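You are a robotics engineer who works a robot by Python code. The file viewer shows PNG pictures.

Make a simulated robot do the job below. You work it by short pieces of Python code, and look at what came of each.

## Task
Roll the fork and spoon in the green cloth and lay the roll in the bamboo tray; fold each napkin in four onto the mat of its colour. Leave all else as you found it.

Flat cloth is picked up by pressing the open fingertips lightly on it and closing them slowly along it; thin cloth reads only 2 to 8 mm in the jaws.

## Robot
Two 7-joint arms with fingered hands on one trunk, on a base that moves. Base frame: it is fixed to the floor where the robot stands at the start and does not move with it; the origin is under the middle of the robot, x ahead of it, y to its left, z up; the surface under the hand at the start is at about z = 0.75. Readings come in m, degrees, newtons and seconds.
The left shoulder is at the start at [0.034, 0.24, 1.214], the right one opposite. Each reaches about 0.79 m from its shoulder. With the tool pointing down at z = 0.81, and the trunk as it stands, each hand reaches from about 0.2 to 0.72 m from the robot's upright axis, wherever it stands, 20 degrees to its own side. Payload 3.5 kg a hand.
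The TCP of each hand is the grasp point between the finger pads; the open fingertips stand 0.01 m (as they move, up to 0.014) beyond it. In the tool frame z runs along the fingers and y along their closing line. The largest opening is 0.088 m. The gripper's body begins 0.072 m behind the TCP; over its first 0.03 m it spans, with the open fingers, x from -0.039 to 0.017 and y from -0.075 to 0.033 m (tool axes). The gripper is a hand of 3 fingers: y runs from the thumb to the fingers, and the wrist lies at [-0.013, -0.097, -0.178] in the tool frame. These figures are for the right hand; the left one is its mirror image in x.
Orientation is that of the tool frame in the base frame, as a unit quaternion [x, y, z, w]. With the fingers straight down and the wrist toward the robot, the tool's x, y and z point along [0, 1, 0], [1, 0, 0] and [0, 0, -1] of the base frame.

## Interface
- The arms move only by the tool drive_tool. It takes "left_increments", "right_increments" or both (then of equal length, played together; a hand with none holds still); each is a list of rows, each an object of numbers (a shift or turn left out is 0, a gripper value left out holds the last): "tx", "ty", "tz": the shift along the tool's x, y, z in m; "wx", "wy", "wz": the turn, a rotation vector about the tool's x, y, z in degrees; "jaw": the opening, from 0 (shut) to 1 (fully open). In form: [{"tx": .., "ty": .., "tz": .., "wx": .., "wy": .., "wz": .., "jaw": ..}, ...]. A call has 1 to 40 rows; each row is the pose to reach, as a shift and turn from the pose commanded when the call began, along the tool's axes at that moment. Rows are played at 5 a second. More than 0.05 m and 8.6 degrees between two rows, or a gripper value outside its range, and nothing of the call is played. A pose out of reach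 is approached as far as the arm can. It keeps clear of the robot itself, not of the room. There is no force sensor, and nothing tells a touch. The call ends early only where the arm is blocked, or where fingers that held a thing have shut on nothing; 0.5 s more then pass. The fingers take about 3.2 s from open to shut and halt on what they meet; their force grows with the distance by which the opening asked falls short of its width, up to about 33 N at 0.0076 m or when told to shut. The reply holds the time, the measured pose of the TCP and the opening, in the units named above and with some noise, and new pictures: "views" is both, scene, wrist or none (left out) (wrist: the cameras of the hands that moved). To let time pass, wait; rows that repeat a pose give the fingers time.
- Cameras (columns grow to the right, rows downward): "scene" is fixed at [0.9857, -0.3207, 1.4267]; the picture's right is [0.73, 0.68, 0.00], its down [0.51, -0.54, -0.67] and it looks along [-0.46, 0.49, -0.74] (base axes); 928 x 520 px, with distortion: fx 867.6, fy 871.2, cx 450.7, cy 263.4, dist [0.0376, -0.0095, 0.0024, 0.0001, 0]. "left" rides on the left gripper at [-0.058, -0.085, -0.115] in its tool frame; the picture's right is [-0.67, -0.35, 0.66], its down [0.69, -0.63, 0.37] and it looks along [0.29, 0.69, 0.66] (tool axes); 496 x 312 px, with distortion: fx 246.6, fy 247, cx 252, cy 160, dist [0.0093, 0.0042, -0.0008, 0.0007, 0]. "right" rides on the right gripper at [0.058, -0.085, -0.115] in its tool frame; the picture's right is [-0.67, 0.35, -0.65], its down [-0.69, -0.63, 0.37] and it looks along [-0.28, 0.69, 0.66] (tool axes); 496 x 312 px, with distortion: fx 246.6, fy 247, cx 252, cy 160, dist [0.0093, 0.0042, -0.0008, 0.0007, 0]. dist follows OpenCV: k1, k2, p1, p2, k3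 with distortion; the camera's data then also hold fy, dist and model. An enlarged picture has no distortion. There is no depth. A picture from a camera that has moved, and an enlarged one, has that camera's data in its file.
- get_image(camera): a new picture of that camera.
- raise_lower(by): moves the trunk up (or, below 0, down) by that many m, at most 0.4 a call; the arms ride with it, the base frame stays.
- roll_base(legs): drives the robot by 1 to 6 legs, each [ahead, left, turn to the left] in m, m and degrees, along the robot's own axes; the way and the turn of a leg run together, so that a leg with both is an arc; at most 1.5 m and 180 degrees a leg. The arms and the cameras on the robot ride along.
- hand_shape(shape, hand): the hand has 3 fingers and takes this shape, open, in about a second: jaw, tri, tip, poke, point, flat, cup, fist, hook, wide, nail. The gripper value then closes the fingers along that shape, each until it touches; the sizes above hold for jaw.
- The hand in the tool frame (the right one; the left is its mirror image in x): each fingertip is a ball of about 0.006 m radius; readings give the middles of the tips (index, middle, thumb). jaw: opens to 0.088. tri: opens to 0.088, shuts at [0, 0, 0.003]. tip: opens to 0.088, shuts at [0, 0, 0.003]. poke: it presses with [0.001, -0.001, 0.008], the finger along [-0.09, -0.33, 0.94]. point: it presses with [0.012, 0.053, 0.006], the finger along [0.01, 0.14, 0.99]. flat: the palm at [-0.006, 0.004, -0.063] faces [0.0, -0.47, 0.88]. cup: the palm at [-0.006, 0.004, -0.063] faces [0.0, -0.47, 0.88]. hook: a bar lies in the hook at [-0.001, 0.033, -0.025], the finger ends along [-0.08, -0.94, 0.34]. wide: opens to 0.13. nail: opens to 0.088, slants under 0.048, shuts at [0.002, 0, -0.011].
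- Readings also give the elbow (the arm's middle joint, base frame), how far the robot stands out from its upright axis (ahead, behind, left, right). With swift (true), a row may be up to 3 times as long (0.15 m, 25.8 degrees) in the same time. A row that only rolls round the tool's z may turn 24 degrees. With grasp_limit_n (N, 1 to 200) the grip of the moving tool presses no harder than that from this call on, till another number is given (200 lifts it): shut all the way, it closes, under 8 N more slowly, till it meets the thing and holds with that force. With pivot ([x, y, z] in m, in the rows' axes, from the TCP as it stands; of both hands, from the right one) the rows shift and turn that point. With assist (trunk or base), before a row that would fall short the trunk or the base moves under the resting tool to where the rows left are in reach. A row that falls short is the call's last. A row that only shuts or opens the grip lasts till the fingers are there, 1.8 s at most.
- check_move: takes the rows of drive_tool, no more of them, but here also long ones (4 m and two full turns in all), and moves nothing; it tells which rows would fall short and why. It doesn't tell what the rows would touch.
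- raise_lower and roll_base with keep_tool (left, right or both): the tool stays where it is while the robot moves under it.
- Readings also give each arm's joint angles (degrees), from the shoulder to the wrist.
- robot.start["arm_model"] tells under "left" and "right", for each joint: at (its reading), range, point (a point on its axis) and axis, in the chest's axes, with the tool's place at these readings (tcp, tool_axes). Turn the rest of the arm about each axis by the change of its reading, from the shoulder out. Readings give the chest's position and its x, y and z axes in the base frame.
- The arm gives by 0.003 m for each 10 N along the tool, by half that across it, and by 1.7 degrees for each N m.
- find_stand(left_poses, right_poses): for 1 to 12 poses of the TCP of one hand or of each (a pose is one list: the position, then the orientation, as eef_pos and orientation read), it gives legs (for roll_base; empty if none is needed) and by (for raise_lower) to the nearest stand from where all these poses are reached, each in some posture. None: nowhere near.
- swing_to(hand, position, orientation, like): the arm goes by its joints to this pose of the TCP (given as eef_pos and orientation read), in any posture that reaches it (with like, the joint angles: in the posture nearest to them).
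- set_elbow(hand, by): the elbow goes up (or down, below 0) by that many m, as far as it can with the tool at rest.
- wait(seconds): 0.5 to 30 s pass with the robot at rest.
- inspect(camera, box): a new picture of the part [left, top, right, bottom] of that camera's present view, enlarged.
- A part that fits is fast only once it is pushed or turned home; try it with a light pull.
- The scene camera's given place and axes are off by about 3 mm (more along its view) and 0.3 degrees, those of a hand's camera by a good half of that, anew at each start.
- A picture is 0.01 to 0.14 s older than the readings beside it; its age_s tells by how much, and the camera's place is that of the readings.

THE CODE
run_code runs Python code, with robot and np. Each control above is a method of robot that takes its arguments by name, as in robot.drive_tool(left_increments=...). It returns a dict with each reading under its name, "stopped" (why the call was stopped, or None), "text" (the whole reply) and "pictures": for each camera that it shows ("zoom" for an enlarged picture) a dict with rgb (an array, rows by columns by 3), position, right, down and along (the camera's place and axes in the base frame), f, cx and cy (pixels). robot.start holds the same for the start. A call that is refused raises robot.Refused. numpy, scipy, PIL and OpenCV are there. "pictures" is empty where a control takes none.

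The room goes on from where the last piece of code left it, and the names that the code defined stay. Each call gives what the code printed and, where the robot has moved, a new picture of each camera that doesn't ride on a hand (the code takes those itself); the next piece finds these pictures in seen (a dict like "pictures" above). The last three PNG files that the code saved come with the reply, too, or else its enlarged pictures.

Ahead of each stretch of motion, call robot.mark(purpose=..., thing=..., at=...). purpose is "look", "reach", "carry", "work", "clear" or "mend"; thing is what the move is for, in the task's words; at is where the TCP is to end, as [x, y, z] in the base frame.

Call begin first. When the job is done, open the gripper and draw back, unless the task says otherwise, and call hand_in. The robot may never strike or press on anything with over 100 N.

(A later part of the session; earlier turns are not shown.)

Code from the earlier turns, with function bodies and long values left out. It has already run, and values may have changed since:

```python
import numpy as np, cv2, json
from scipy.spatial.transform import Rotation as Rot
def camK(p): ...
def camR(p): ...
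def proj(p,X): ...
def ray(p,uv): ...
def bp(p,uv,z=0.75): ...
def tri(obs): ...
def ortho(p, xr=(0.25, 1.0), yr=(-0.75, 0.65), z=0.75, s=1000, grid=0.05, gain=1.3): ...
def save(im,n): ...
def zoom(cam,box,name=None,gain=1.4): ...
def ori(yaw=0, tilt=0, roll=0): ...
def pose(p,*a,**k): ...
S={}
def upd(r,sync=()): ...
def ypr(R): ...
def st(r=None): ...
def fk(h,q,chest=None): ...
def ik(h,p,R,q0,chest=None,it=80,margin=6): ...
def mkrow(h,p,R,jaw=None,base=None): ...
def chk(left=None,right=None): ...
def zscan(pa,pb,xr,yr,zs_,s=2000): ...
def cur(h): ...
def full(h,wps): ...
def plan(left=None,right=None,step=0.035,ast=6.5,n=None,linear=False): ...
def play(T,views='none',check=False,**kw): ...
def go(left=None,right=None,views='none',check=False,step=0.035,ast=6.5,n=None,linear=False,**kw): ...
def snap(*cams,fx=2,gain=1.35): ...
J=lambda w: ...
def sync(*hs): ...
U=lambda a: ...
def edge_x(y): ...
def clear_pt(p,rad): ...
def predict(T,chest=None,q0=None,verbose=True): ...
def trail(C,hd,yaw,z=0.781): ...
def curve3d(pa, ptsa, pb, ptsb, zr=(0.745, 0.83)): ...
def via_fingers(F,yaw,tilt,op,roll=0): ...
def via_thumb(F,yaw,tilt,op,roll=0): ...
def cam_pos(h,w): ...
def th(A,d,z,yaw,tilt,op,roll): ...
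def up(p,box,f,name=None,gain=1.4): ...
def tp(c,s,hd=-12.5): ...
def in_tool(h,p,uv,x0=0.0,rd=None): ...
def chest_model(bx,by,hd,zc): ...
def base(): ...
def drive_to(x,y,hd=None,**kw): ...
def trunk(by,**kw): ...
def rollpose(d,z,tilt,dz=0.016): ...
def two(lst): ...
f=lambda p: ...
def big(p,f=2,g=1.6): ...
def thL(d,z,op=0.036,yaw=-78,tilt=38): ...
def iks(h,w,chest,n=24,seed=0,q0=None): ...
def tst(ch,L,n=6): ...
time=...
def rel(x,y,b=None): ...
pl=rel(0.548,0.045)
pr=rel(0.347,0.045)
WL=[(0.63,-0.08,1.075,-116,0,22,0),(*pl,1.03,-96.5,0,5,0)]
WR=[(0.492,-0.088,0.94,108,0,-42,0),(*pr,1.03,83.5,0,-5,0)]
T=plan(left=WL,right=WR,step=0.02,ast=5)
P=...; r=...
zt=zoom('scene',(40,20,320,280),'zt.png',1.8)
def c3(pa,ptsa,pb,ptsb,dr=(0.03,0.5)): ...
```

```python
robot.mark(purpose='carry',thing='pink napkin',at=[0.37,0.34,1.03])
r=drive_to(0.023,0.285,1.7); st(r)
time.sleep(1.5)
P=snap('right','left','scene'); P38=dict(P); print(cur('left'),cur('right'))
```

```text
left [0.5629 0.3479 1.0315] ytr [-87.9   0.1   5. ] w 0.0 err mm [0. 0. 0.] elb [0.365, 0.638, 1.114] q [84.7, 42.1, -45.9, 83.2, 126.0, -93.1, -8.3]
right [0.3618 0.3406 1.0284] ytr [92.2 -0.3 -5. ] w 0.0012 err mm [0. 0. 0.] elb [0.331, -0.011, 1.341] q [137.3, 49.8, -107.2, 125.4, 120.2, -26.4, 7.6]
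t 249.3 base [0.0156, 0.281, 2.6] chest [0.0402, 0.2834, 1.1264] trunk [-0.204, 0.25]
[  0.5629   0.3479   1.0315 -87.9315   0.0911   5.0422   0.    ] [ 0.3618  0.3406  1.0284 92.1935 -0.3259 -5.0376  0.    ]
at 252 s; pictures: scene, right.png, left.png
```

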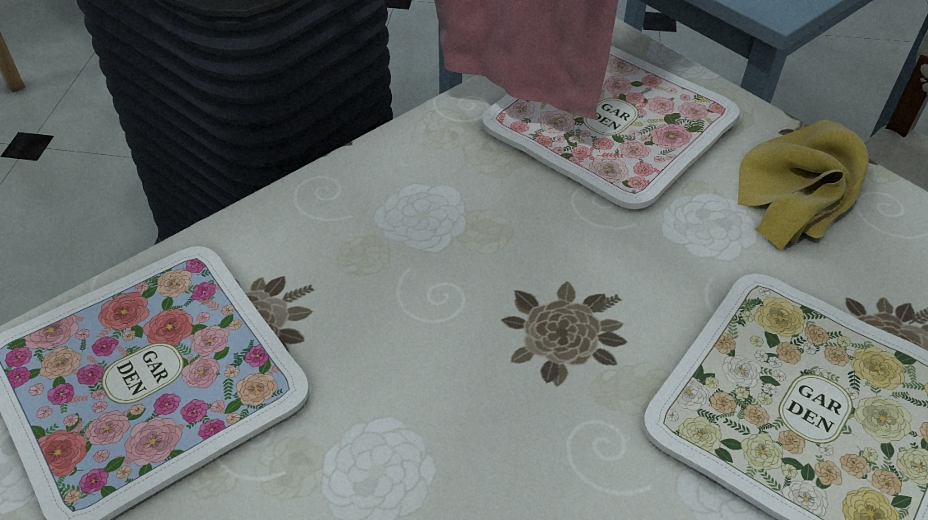

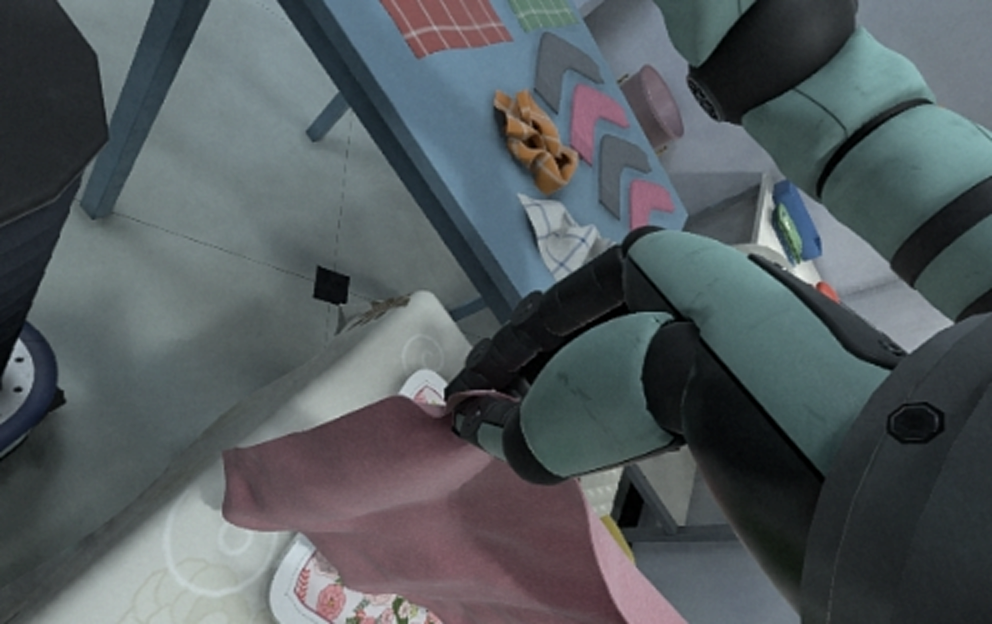

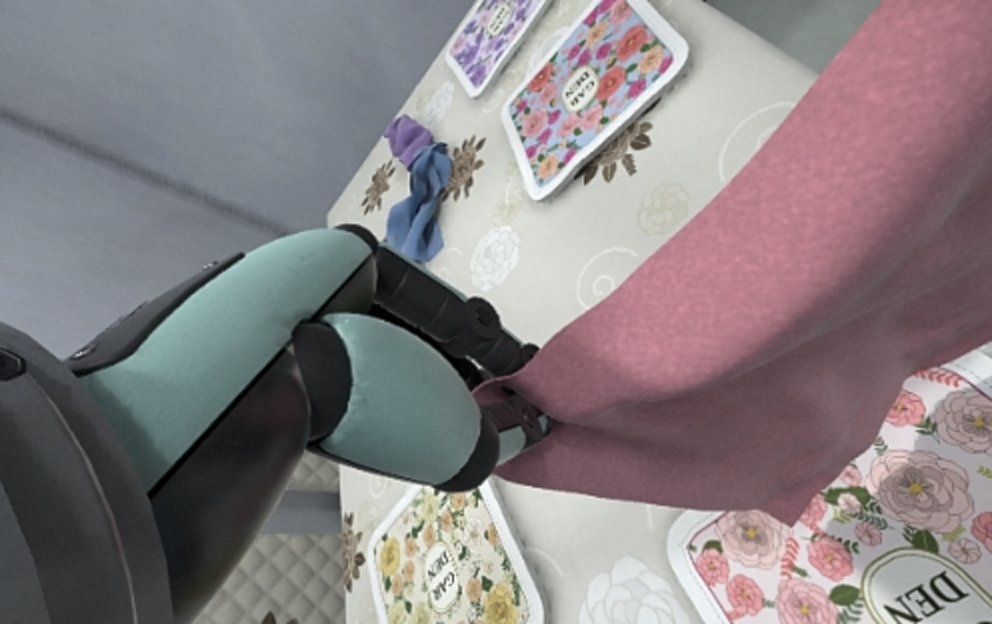

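```python
zs=zoom('scene',(420,0,660,135),'zs.png',2.0)
zr=zoom('right',(90,190,240,312),'zr.png',1.8)
zl=zoom('left',(340,150,496,290),'zl.png',1.8)
```

```text
at 252 s; pictures: zs.png, zr.png, zl.png
```

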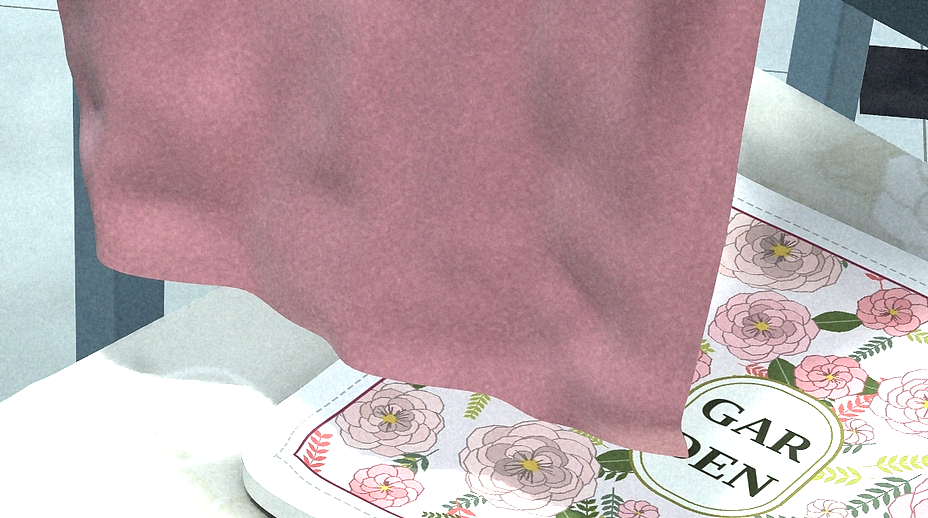

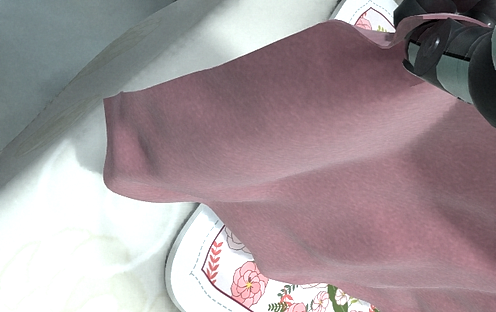

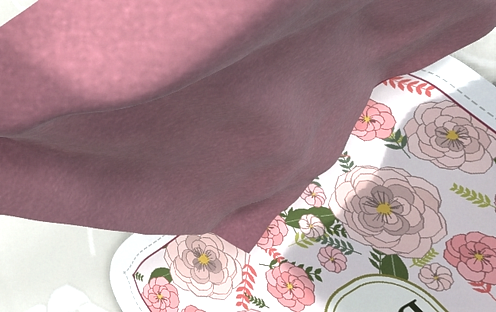

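```python
bs=[(97,245),(100,262),(120,273),(170,281),(240,289),(290,320),(325,340),(350,368),(420,385),(490,396),(545,421),(610,440),(688,457)]
print('right'); c3(zr,[(105,98),(106,140),(104,180),(125,197),(200,203),(245,245),(265,277),(310,283),(365,297)],zs,bs+[(97,245),(80,140),(60,10)],dr=(0.2,0.5))
print('left'); c3(zl,[(250,254),(278,215),(310,182),(345,145),(375,88),(420,70),(490,35)],zs,bs,dr=(0.2,0.5))
print('far side'); c3(zl,[(250,254),(215,235),(100,228),(10,216)],zs,[(688,457),(682,420),(710,300),(740,150),(765,0)],dr=(0.1,0.5))
print('near side'); c3(zr,[(105,98),(130,92),(200,68),(270,42),(330,20)],zs,[(97,245),(80,140),(73,75),(60,5)],dr=(0.1,0.5))
```

```text
right
[105  98] [0.3464 0.3419 0.8206] 0.5
[106 140] [0.3676 0.3398 0.7787] 0.1
[104 180] [0.3763 0.3228 0.795 ] 0.2
[125 197] [0.3756 0.3122 0.8457] 0.3
[200 203] [0.4201 0.3397 0.7974] 0.6
[245 245] [0.4533 0.3379 0.7978] 0.5
[265 277] [0.4724 0.3321 0.7988] 0.5
[310 283] [0.4978 0.3432 0.7987] 0.7
[365 297] [0.5357 0.3561 0.7968] 0.4
left
[250 254] [0.578  0.367  0.8026] 19.6
[278 215] [0.5546 0.3587 0.7997] 0.5
[310 182] [0.5318 0.3539 0.7979] 0.9
[345 145] [0.5072 0.3491 0.7985] 0.9
[375  88] [0.4782 0.3356 0.7978] 0.5
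[420  70] [0.4589 0.3394 0.7935] 0.5
[490  35] [0.4293 0.3438 0.7928] 0.6
far side
[250 254] [0.5648 0.3767 0.8546] 0.2
[215 235] [0.5726 0.3628 0.8538] 0.2
[100 228] [0.5764 0.3645 0.9535] 7.6
[ 10 216] [0.5975 0.3481 0.9702] 47.5
near side
[105  98] [0.3466 0.3422 0.8197] 0.1
[130  92] [0.3448 0.3366 0.8652] 0.2
[200  68] [0.3565 0.3566 0.8774] 83.3
[270  42] [0.368  0.3779 0.8928] 178.3
[330  20] [0.377  0.3943 0.9116] 265.9
at 252 s; pictures: none, as the robot has not moved
```

```python
def two(path,o,hd,sp,far='left'):
    # path rows: (u,z,tilt toward +u of the fingers,[jaw]); o: near hand's xy at u=0
    WL=[];WR=[]
    for w in path:
        u,z,t=w[:3]; j=w[3] if len(w)>3 else 0
        n=np.array(o)+u*U(hd+90); f=n+sp*U(hd)
        l,r_=(f,n) if far=='left' else (n,f)
        WL.append((*l,z,hd-90,-t,5,j)); WR.append((*r_,z,hd+90,t,-5,j))
    return WL,WR
o=(0.371,0.0); hd=1.7
O=np.array([0.368,0.432-0.005])   # near hand on the strip's middle line
WL,WR=two([(-0.082,1.0,0),(-0.045,0.983,-3),(0.0,0.966,-6),(0.042,0.93,-8),(0.072,0.886,-4)],O,hd,0.202)
T=plan(left=WL,right=WR,step=0.014); predict(T); r=play(T,check=True)
if 'every row is in reach' in r['text']:
    robot.mark(purpose='work',thing='pink napkin',at=list(WR[-1][:3]))
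    r=play(T); st(r)
    P=snap('right','left','scene'); P39=dict(P)
    zs=zoom('scene',(420,0,760,200),'zs.png',1.7)
```

```text
left min clear 0.239 row 17 elb [0.295 0.715 1.024] ikerr 0.0003 elbow angle 79..83 qend [ 58.  51. -36.  79. 127. -91. -39.] elb end [0.295 0.715 1.024]
right min clear 0.266 row 17 elb [0.349 0.202 1.263] ikerr 0.0003 elbow angle 92..125 qend [ 132.    6. -116.   92.  109.  -14.   21.] elb end [0.349 0.202 1.263]
every row is in reach | rows 18
left [0.5686 0.5053 0.8862] ytr [-88.3   4.    5.1] w 0.0 err mm [0.8 0.3 0.2] elb [0.293, 0.715, 1.027] q [58.6, 51.5, -35.9, 79.1, 127.4, -90.6, -38.7]
right [0.3663 0.499  0.886 ] ytr [91.7 -3.9 -5. ] w 0.0013 err mm [ 0.4  0.  -0. ] elb [0.359, 0.187, 1.251] q [128.0, 8.3, -111.3, 93.1, 100.6, -19.7, 28.1]
t 255.9 base [0.0156, 0.281, 2.6] chest [0.0404, 0.2841, 1.1269] trunk [-0.204, 0.25]
at 256 s; pictures: scene, right.png, left.png, zs.png
```

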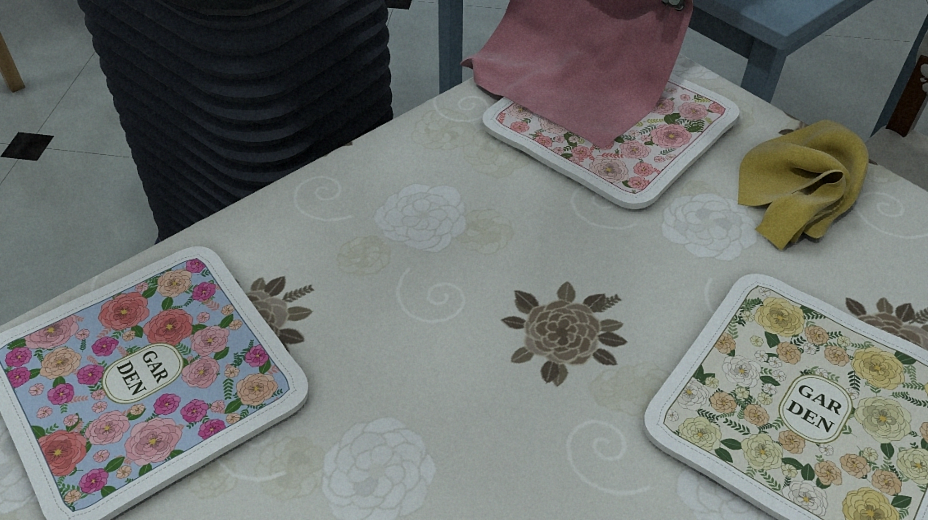

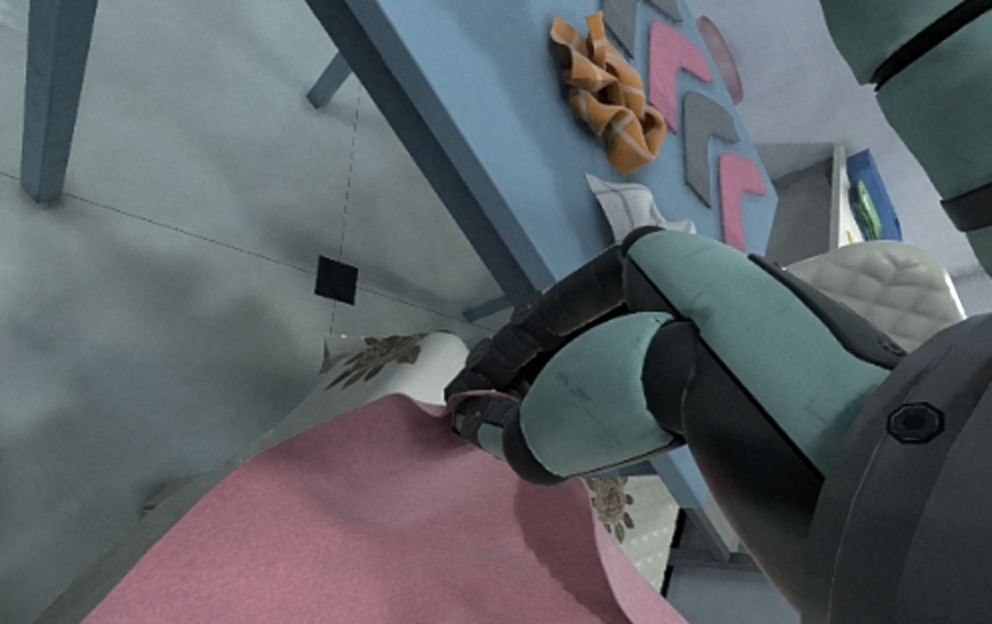

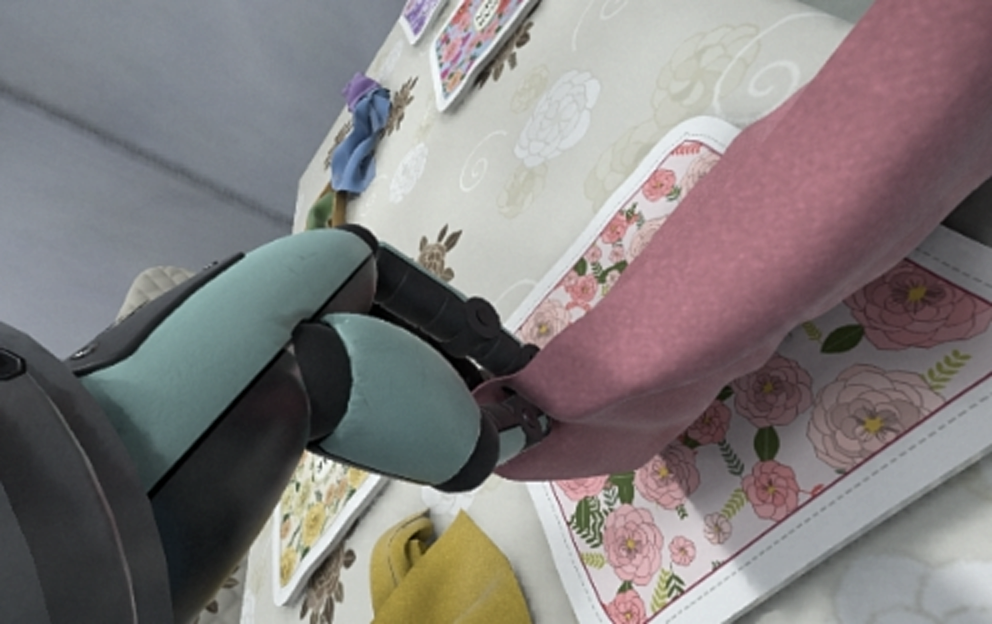

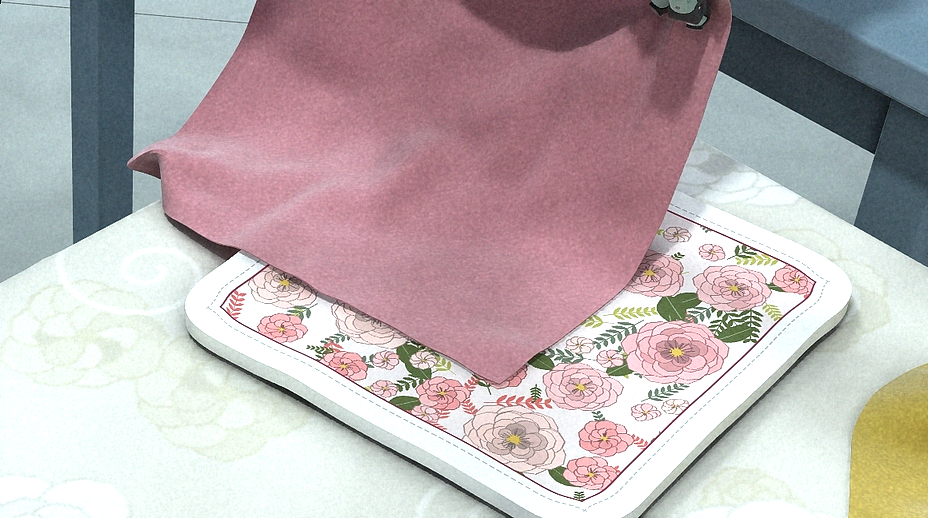

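```python
for uv,z in [((497,384),0.763),((420,343),0.761),((350,305),0.761),((300,280),0.761),((240,250),0.762),((200,235),0.757),((165,210),0.755),((128,165),0.765),((128,165),0.755),((560,340),0.761),((620,288),0.763)]: print(uv,bp(zs,uv,z).round(4))
# scene camera check against the fingertips
for h in ('left','right'):
    tp=np.array(S[h+'_eef_pos'])+Rot.from_quat(S[h+'_orientation']).apply(S[h+'_fingertips']); print(h,proj(zs,tp).round(0))
save(ortho(P['scene'],(0.3,0.75),(0.2,0.62),z=0.761,s=1900),'o.png')
save(ortho(P['left'],(0.3,0.75),(0.2,0.62),z=0.759,s=1900),'o2.png')
```

```text
(497, 384) [0.5833 0.3667 0.763 ]
(420, 343) [0.5392 0.3679 0.761 ]
(350, 305) [0.4985 0.3674 0.761 ]
(300, 280) [0.4696 0.3658 0.761 ]
(240, 250) [0.4347 0.3629 0.762 ]
(200, 235) [0.4087 0.3637 0.757 ]
(165, 210) [0.3811 0.369  0.755 ]
(128, 165) [0.352  0.3736 0.765 ]
(128, 165) [0.3424 0.3841 0.755 ]
(560, 340) [0.5847 0.4135 0.761 ]
(620, 288) [0.5842 0.4616 0.763 ]
left [[677.   6.]
 [711.  20.]
 [698.   3.]]
right [[ 326. -148.]
 [ 350. -141.]
 [ 329. -147.]]
at 256 s; pictures: o.png, o2.png
```

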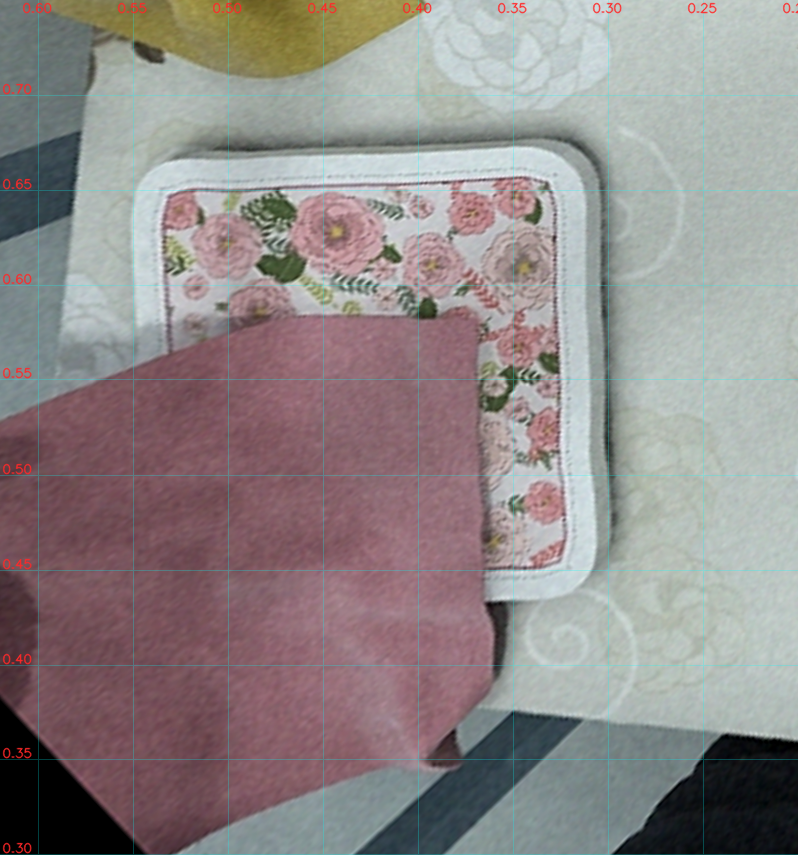

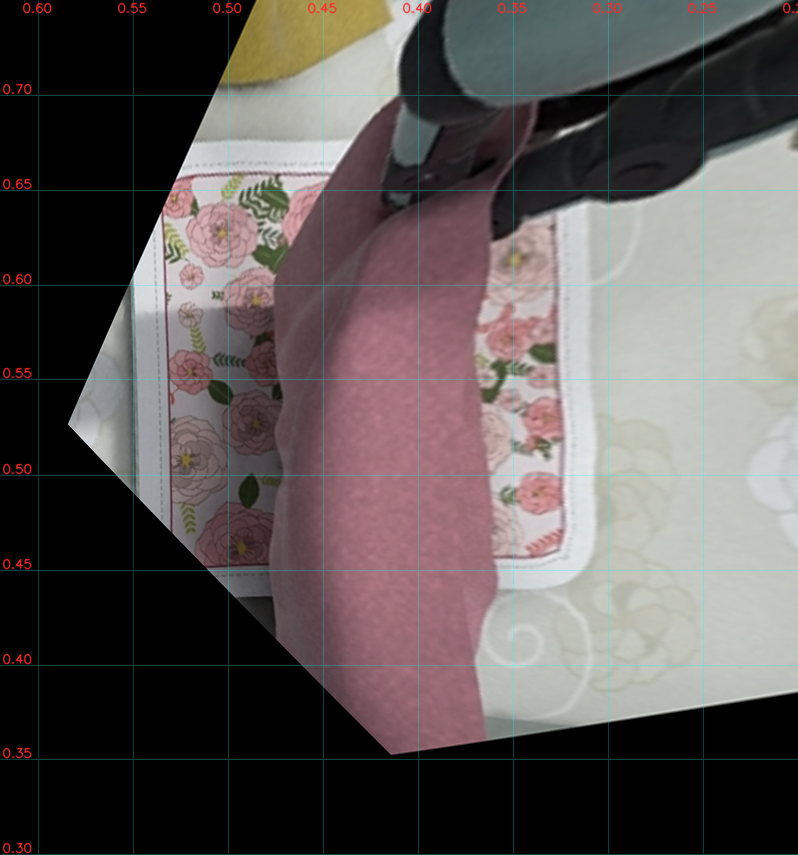

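```python
O=np.array([0.3665,0.365])
WL,WR=two([(0.10,0.876,6),(0.066,0.852,16),(0.038,0.818,24),(0.021,0.779,28)],O,0.5,0.202)
T=plan(left=WL,right=WR,step=0.012); predict(T); r=play(T,check=True)
if 'every row is in reach' in r['text']:
    robot.mark(purpose='work',thing='pink napkin',at=list(WR[-1][:3]))
    r=play(T); st(r)
    P=snap('right','left','scene'); P40=dict(P)
    zs=zoom('scene',(420,0,760,200),'zs.png',1.7)
```

```text
left min clear 0.177 row 15 elb [0.358 0.589 1.012] ikerr 0.0003 elbow angle 70..82 qend [ 71.  28. -61.  70.  95. -91. -14.] elb end [0.358 0.589 1.012]
right min clear 0.086 row 15 elb [ 0.366 -0.048  1.003] ikerr 0.0002 elbow angle 96..113 qend [ 68.  38. -92. 108.  13.  -9.  46.] elb end [ 0.366 -0.048  1.003]
every row is in reach | rows 16
left [0.5691 0.3874 0.779 ] ytr [-89.5 -27.9   5.2] w 0.0 err mm [ 0.8 -0.4  0. ] elb [0.356, 0.59, 1.013] q [71.2, 28.3, -61.0, 70.4, 95.0, -91.0, -13.4]
right [0.366  0.3859 0.7798] ytr [90.4 27.7 -5.1] w 0.0012 err mm [-0.3 -0.1  0.8] elb [0.364, -0.049, 1.003] q [67.6, 38.0, -91.3, 109.0, 15.9, -10.3, 43.5]
t 260.3 base [0.0156, 0.281, 2.6] chest [0.0407, 0.282, 1.1261] trunk [-0.204, 0.25]
at 260 s; pictures: scene, right.png, left.png, zs.png
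```

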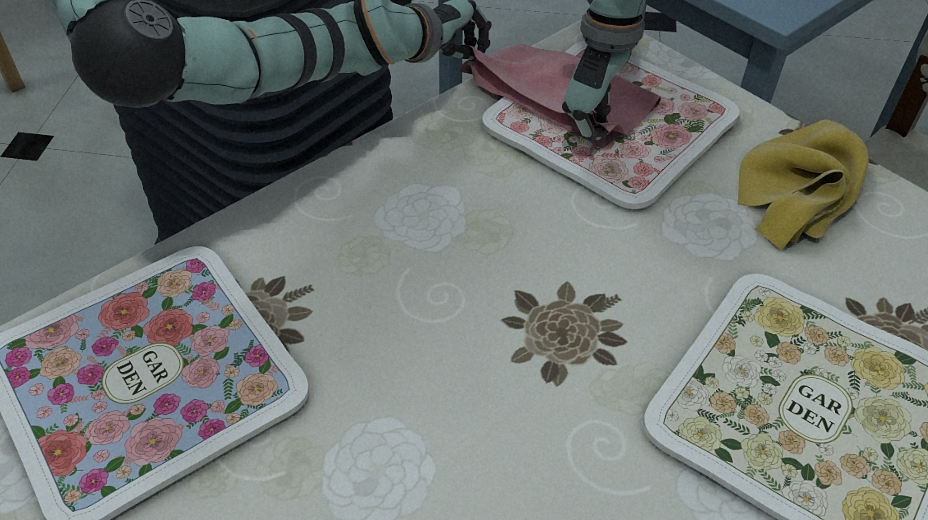

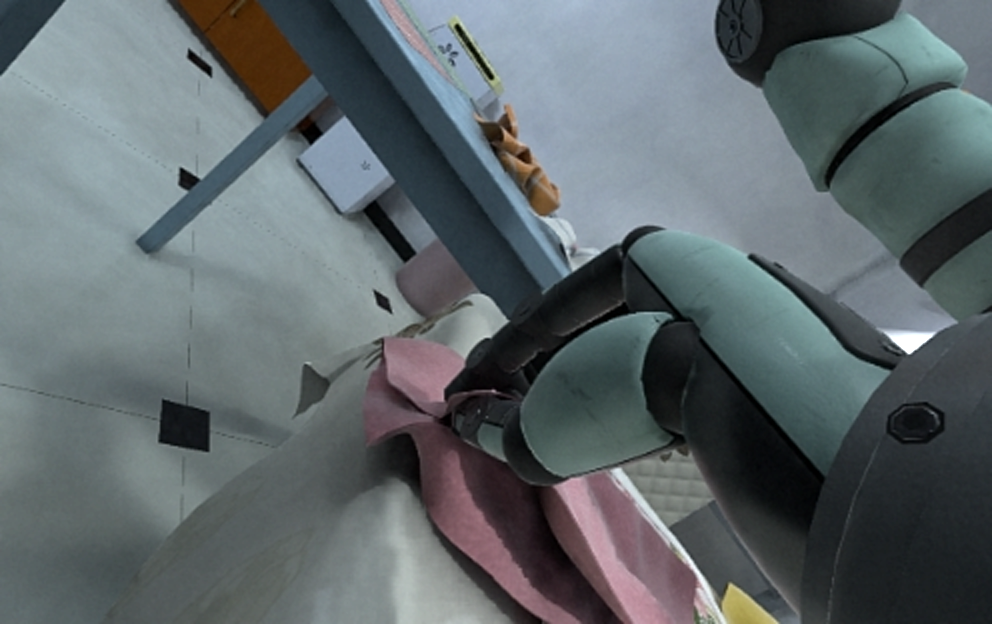

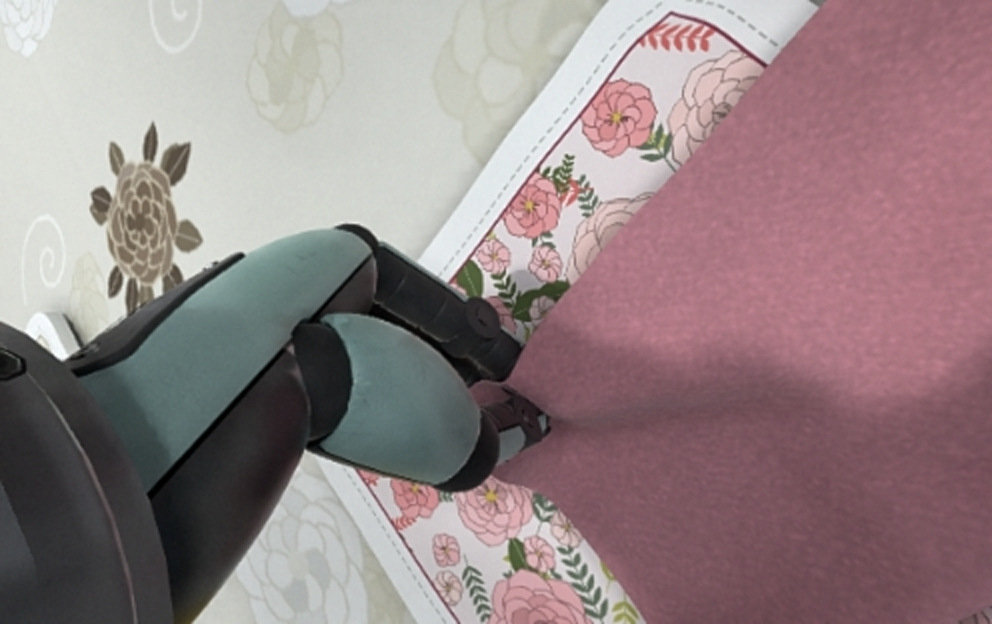

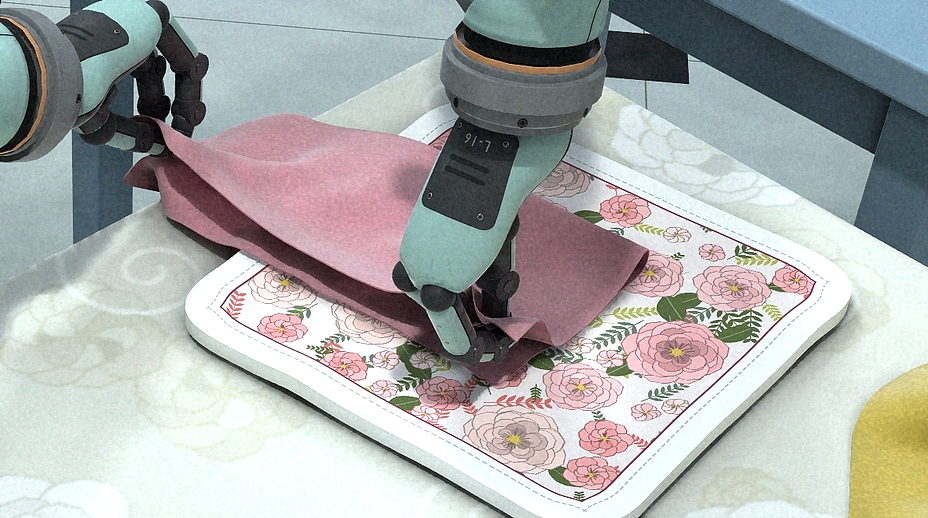

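```python
WL,WR=two([(0.019,0.781,28,J(0.010)),(0.012,0.788,28,J(0.034)),(0.004,0.805,26,J(0.044)),(-0.004,0.85,15,J(0.05))],O,0.5,0.202)
robot.mark(purpose='clear',thing='pink napkin',at=list(WR[-1][:3]))
r=go(left=WL,right=WR,n=[3,5,2,3],step=0.02); st(r)
P=snap('right','left','scene'); P41=dict(P)
zs=zoom('scene',(420,0,760,200),'zs.png',1.7)
def chk(h,wps,dx=0,dy=0):
    w2=[(w[0]+dx,w[1]+dy,*w[2:]) for w in wps]
    r=robot.check_move(**{h+'_increments':[mkrow(h,w[:3],ori(*w[3:6])) for w in w2]})
    print(dx,dy,[l for l in r['text'].split('\n') if 'fingertips' not in l])
for dx in (0,0.04,0.08):
  for yaw in (-10,-25):
    chk('left',[(0.45,0.46,0.88,-50,10,0),(0.34,0.43,0.84,yaw,30,0),(0.345,0.425,0.77,yaw,40,0),(0.37,0.42,0.77,yaw,40,0),(0.47,0.42,0.87,yaw,5,0),(0.57,0.42,0.785,yaw,-25,0)],dx)
```

```text
left [0.5696 0.3626 0.8496] ytr [-89.8 -15.2   5.2] w 0.0488 err mm [ 1.1 -0.2 -0.4] elb [0.356, 0.611, 1.031] q [72.3, 32.8, -53.4, 77.4, 104.4, -90.5, -14.6]
right [0.3666 0.3608 0.851 ] ytr [90.4 15.2 -4.9] w 0.0488 err mm [ 0.1 -0.2  1. ] elb [0.4, -0.033, 1.13] q [93.0, 42.9, -101.3, 122.1, 33.1, -22.5, 55.7]
t 263.9 base [0.0156, 0.281, 2.6] chest [0.0406, 0.282, 1.1264] trunk [-0.204, 0.25]
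0 0 ['left hand would fall short: row 2, 3, 5 (row 2: joint 4 at its end (1 is at the shoulder); short by 0.06 m and 22.0 degrees; another posture of the arm reaches the last pose; with assist the robot looks for a place from which the rows are in reach)']
0 0 ['left hand would fall short: row 2 (row 2: joint 4 at its end (1 is at the shoulder); short by 0.047 m and 12.0 degrees; another posture of the arm reaches the last pose; with assist the robot looks for a place from which the rows are in reach)']
0.04 0 ['every row is in reach']
0.04 0 ['every row is in reach']
0.08 0 ['every row is in reach']
0.08 0 ['every row is in reach']
at 264 s; pictures: scene, right.png, left.png, zs.png
```

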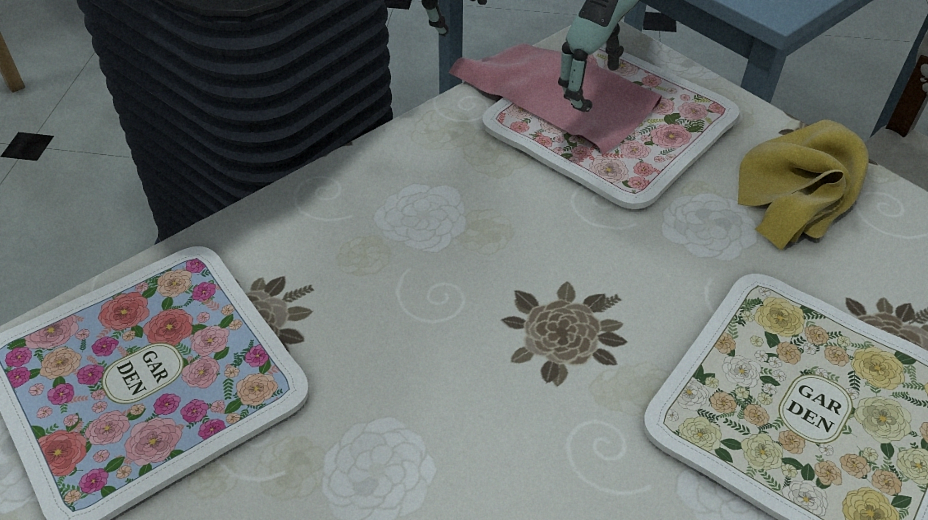

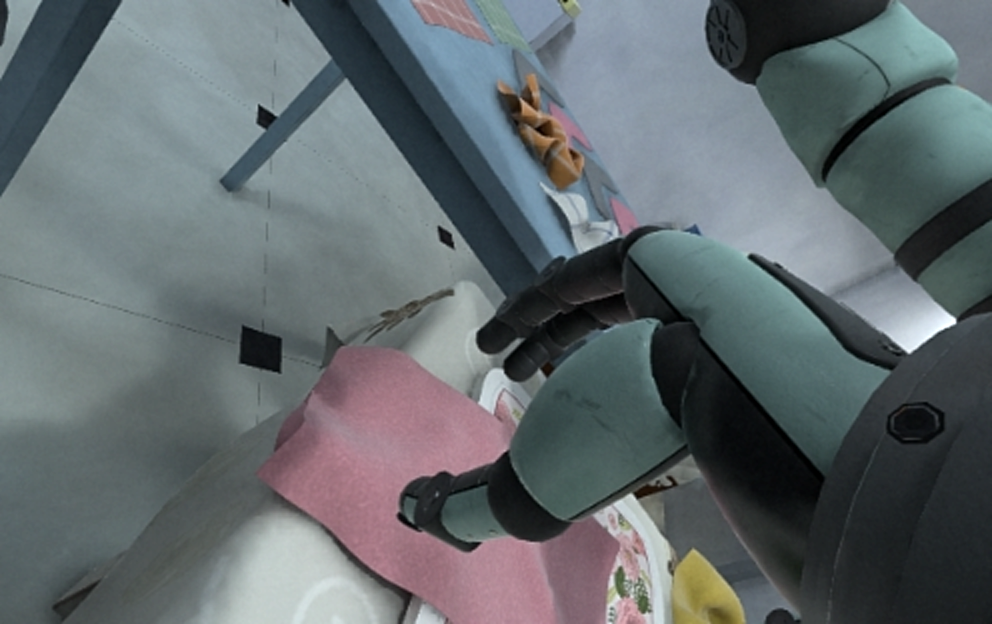

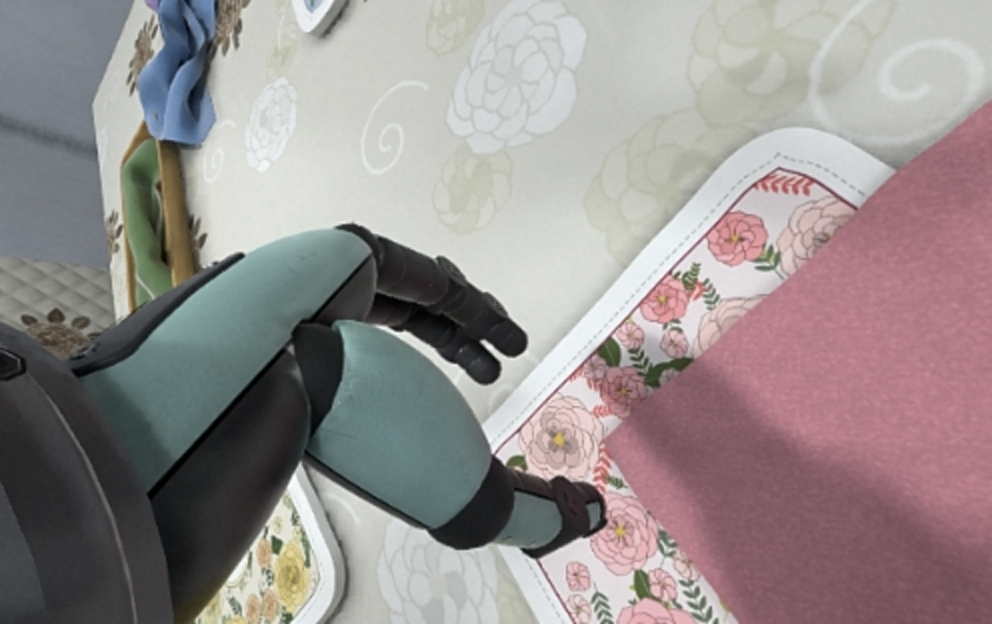

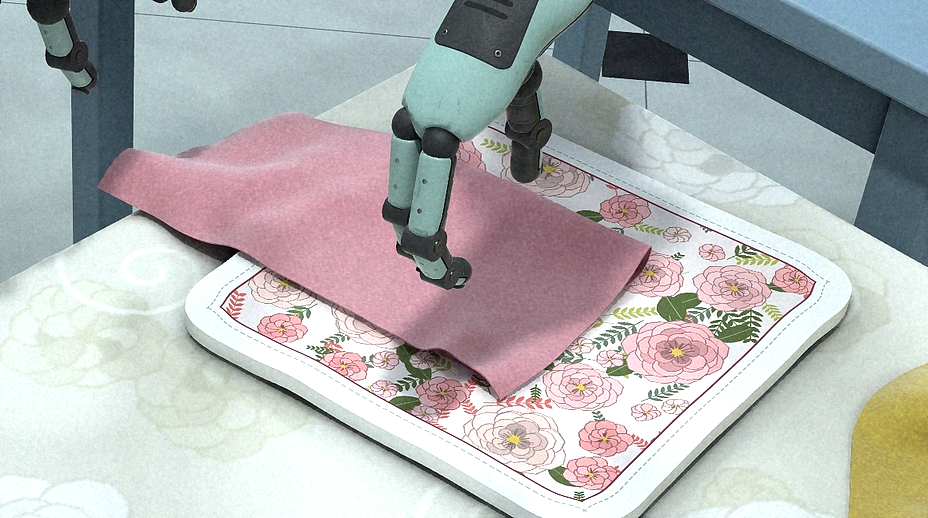

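```python
zr=zoom('right',(110,150,230,260),'zr.png',1.5)
print(tri([(zs,(98,187)),(P['right'],(257/2,473/2))]))
c3(P['right'],np.array([(257,473),(277,450),(297,430),(305,403),(320,378),(338,350),(370,346),(400,351),(450,385)])/2,zs,[(98,187),(115,165),(130,149),(175,154),(200,146),(240,130),(290,113),(340,125),(390,135)],dr=(0.1,0.4))
for uv,z in [((500,401),0.764),((560,355),0.763),((620,297),0.763),((650,250),0.77)]: print(uv,bp(zs,uv,z).round(4))
print('far corner',tri([(zs,(500,401)),(P['left'],(604/2,442/2))]))
```

```text
(array([0.3459, 0.3586, 0.757 ]), [0.45971366346826165, 0.35345557777996556])
[128. 236.] [0.3459 0.3587 0.7573] 0.3
[138. 225.] [0.3455 0.368  0.7615] 0.1
[148. 215.] [0.3459 0.3772 0.7658] 0.0
[152. 202.] [0.3436 0.3959 0.7581] 0.2
[160. 189.] [0.3451 0.4248 0.7441] 0.2
[169. 175.] [0.3447 0.4546 0.7372] 0.2
[185. 173.] [0.3562 0.4686 0.7435] 0.2
[200. 176.] [0.3698 0.4731 0.7534] 0.3
[225. 192.] [0.4036 0.4712 0.7648] 0.3
(500, 401) [0.5918 0.3573 0.764 ]
(560, 355) [0.5921 0.4025 0.763 ]
(620, 297) [0.5881 0.456  0.763 ]
(650, 250) [0.5824 0.4869 0.77  ]
far corner (array([0.5913, 0.3629, 0.7605]), [5.609818612953531, 2.692307260416334])
at 264 s; pictures: zr.png
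```

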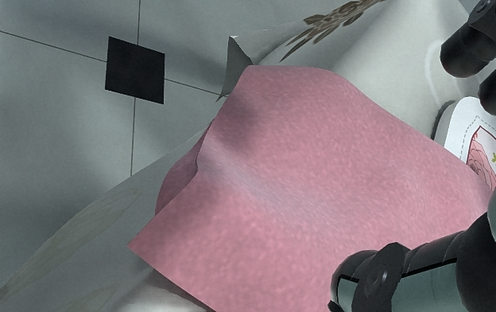

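```python
robot.mark(purpose='reach',thing='pink napkin',at=[0.34,0.415,0.76])
r=drive_to(-0.048,0.275,1.7); st(r)
WL=[(0.42,0.40,0.87,-50,8,2,J(0.06)),(0.335,0.415,0.83,-12,32,0,J(0.07)),via_thumb((0.312,0.415,0.735),-2,42,0.07)]
WR=[(0.325,0.25,0.88,80,10,-3,J(0.05)),(0.38,0.17,0.88,74,8,0,J(0.05)),(0.42,0.15,0.87,72,8,0,J(0.05))]
T=plan(left=WL,right=WR,step=0.025,ast=6); predict(T); r=play(T,check=True)
print(np.linalg.norm(T['left'][:,:3]-T['right'][:,:3],axis=1).round(2))
```

```text
left [0.5055 0.3477 0.8501] ytr [-90.6 -15.2   5.2] w 0.0488 err mm [0. 0. 0.] elb [0.297, 0.599, 1.031] q [72.4, 32.7, -53.4, 77.4, 104.4, -90.6, -14.6]
right [0.3026 0.349  0.851 ] ytr [89.6 15.2 -4.9] w 0.0488 err mm [0. 0. 0.] elb [0.33, -0.046, 1.13] q [93.0, 42.9, -101.3, 122.0, 33.2, -22.4, 55.5]
t 265.5 base [-0.0524, 0.2776, 1.8] chest [-0.0251, 0.2754, 1.1263] trunk [-0.204, 0.25]
left min clear 0.187 row 18 elb [-0.134  0.423  0.868] ikerr 0.0141 elbow angle 83..138 qend [-27. -15. -16. 121.  17. -13. -29.] elb end [-0.134  0.423  0.868]
right min clear 0.205 row 0 elb [ 0.329 -0.056  1.137] ikerr 0.0001 elbow angle 114..131 qend [ 119.   62. -138.  114.   41.   12.   45.] elb end [ 0.278 -0.112  1.253]
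every row is in reach | rows 19
[0.19 0.18 0.18 0.17 0.17 0.17 0.17 0.18 0.18 0.19 0.2  0.21 0.22 0.23
 0.24 0.25 0.27 0.28 0.3 ]
at 266 s; pictures: scene
```

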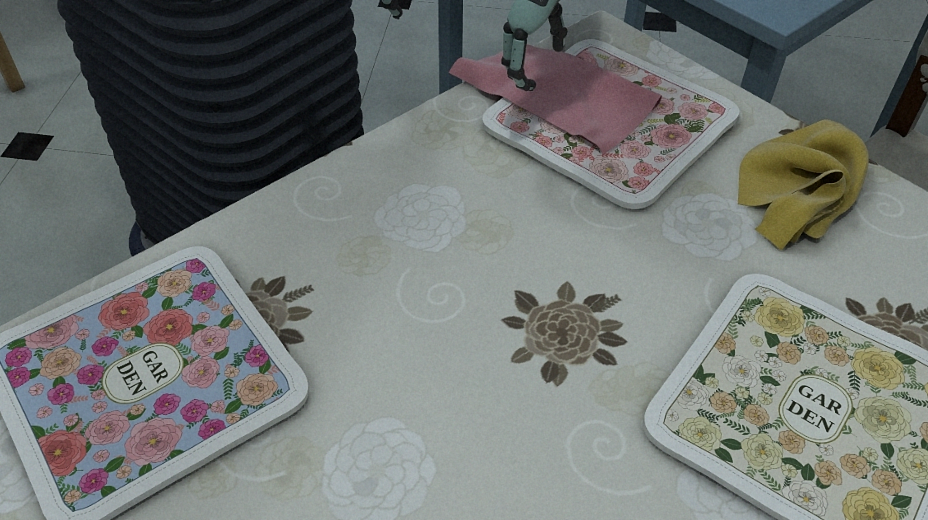

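```python
r=play(T); st(r)
P=snap('right','left','scene'); P42=dict(P)
zs=zoom('scene',(380,0,640,150),'zs.png',1.7)
```

```text
left [0.3416 0.4136 0.7637] ytr [-2.1 41.8 -0.2] w 0.0703 err mm [ 0.3 -0.4 -0.4] elb [-0.073, 0.615, 0.846] q [-8.8, 22.9, -38.8, 121.9, -50.7, -46.8, 84.0]
right [0.4204 0.1498 0.8696] ytr [72.1  8.1 -0.2] w 0.0488 err mm [ 0.4 -0.2 -0.4] elb [0.275, -0.111, 1.255] q [118.7, 62.2, -138.4, 113.5, 41.8, 12.4, 43.4]
t 269.9 base [-0.0522, 0.2777, 1.8] chest [-0.0259, 0.2753, 1.1268] trunk [-0.204, 0.25]
at 270 s; pictures: scene, right.png, left.png, zs.png
```

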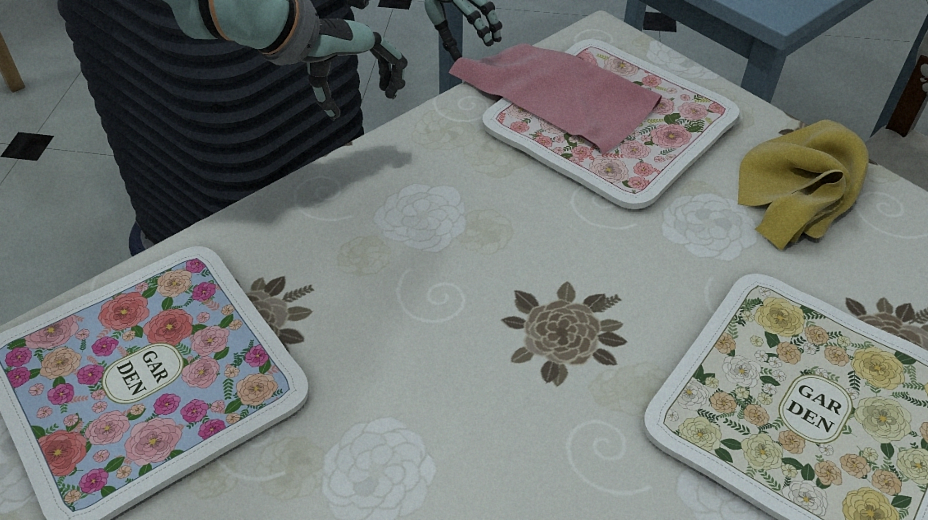

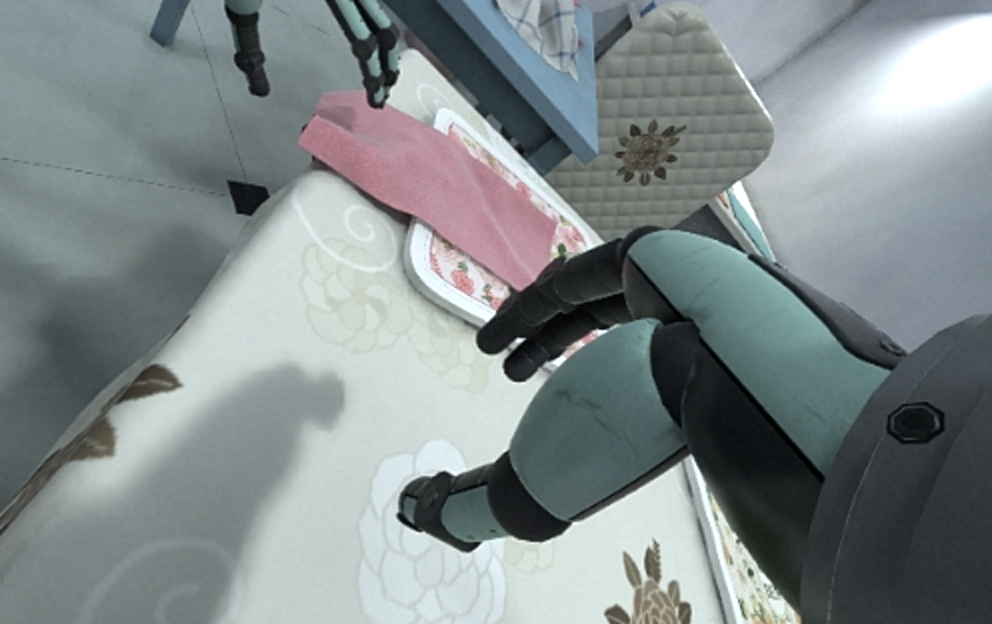

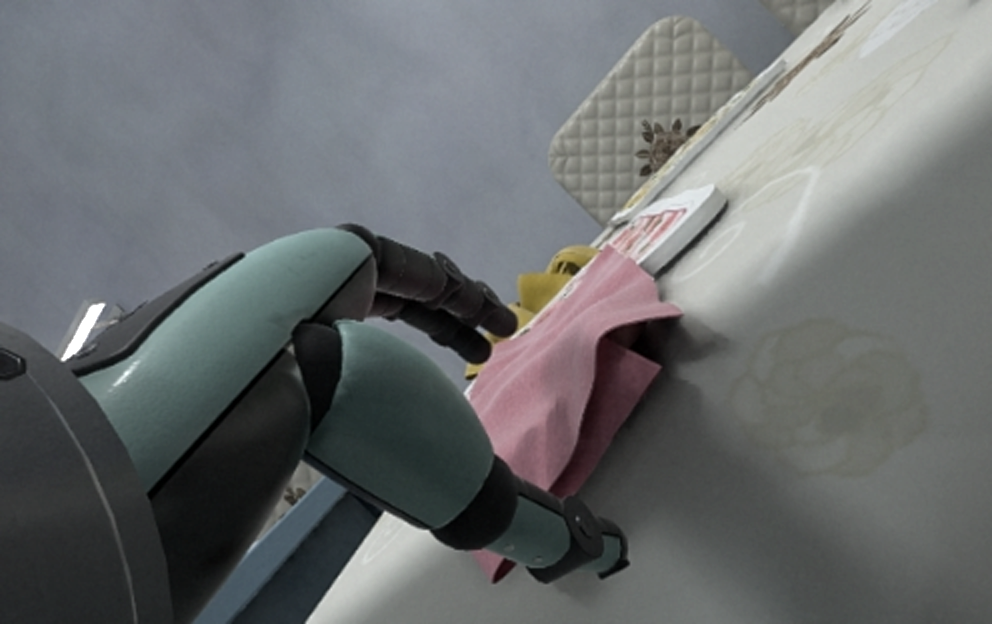

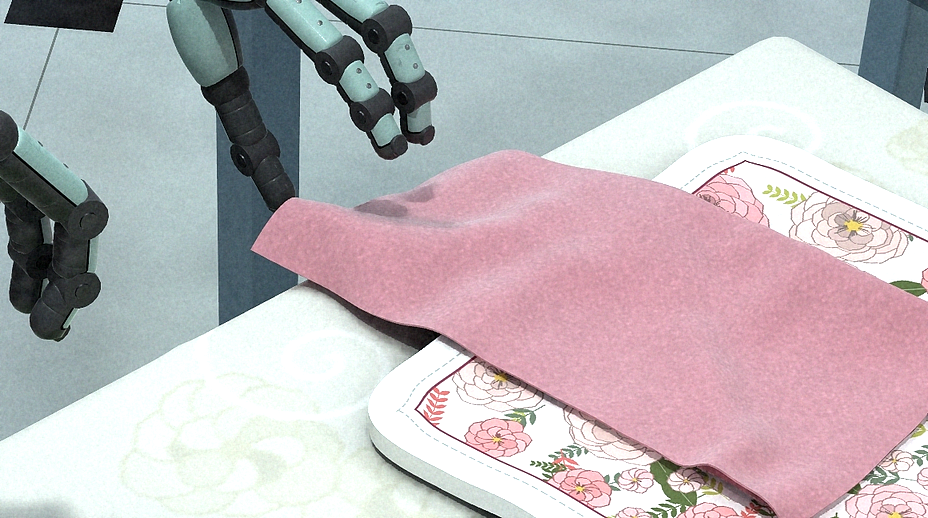

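```python
def onplane(p,uv,pt,n):
    v=ray(p,uv)[0]; c=np.array(p['position']); n=np.array(n,float); return c+v*((np.array(pt)-c)@n)/(v@n)
for uv in [(682,314),(612,332),(580,430),(552,485),(660,367),(620,430),(578,490),(495,583)]:
    print(uv,[onplane(P['left'],np.array(uv)/2,(x,0,0),(1,0,0)).round(4) for x in (0.345,0.355)])
print(tri([(P['left'],(341,157)),(P['right'],(149,71.5))]),tri([(P['left'],(330,183.5)),(P['right'],(151.5,63))]))
WL=[via_thumb((0.345,0.415,0.730),-2,42,0.07),via_thumb((0.362,0.415,0.738),-2,42,0.062),via_thumb((0.364,0.415,0.765),-2,42,0.0),(0.385,0.415,0.83,-2,35,0),(0.47,0.415,0.875,-2,5,0),(0.565,0.415,0.79,-2,-22,0)]
T=plan(left=WL,step=0.015); q=np.array(S['left_joint angles'])
for w in T['left'][::3]:
    q,e=ik('left',w[:3],ori(*w[3:6]),q); print(w[:3].round(3),fk('left',q)[2][3].round(3),round(e,4))
r=play(T,check=True)
```

```text
(682, 314) [array([0.345 , 0.3613, 0.753 ]), array([0.355 , 0.3613, 0.7503])]
(612, 332) [array([0.345 , 0.3789, 0.763 ]), array([0.355 , 0.3801, 0.761 ])]
(580, 430) [array([0.345 , 0.4076, 0.7474]), array([0.355 , 0.4108, 0.7443])]
(552, 485) [array([0.345 , 0.4276, 0.7401]), array([0.355 , 0.4321, 0.7365])]
(660, 367) [array([0.345 , 0.3764, 0.7457]), array([0.355 , 0.3775, 0.7425])]
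(620, 430) [array([0.345 , 0.3987, 0.7392]), array([0.355 , 0.4013, 0.7356])]
(578, 490) [array([0.345 , 0.4226, 0.7334]), array([0.355 , 0.4268, 0.7293])]
(495, 583) [array([0.345 , 0.4684, 0.7274]), array([0.355 , 0.4758, 0.7229])]
(array([0.3477, 0.3612, 0.7521]), [0.29200351932412366, 0.12502332573658834]) (array([0.3445, 0.3782, 0.7488]), [6.089031676349046, 2.5574483100061984])
[0.354 0.414 0.761] [-0.06   0.613  0.842] 0.0
[0.383 0.414 0.761] [-0.033  0.61   0.837] 0.0
[0.367 0.415 0.771] [-0.047  0.614  0.84 ] 0.0
[0.375 0.415 0.805] [-0.029  0.616  0.838] 0.0003
[0.392 0.415 0.839] [0.011 0.606 0.832] 0.0
[0.429 0.415 0.864] [0.087 0.561 0.832] 0.0001
[0.47  0.415 0.875] [0.157 0.512 0.855] 0.0
[0.503 0.415 0.865] [0.2   0.494 0.882] 0.0002
[0.535 0.415 0.837] [0.233 0.494 0.911] 0.0
[0.565 0.415 0.79 ] [0.266 0.497 0.948] 0.0001
every row is in reach | rows 28
at 270 s; pictures: scene
```

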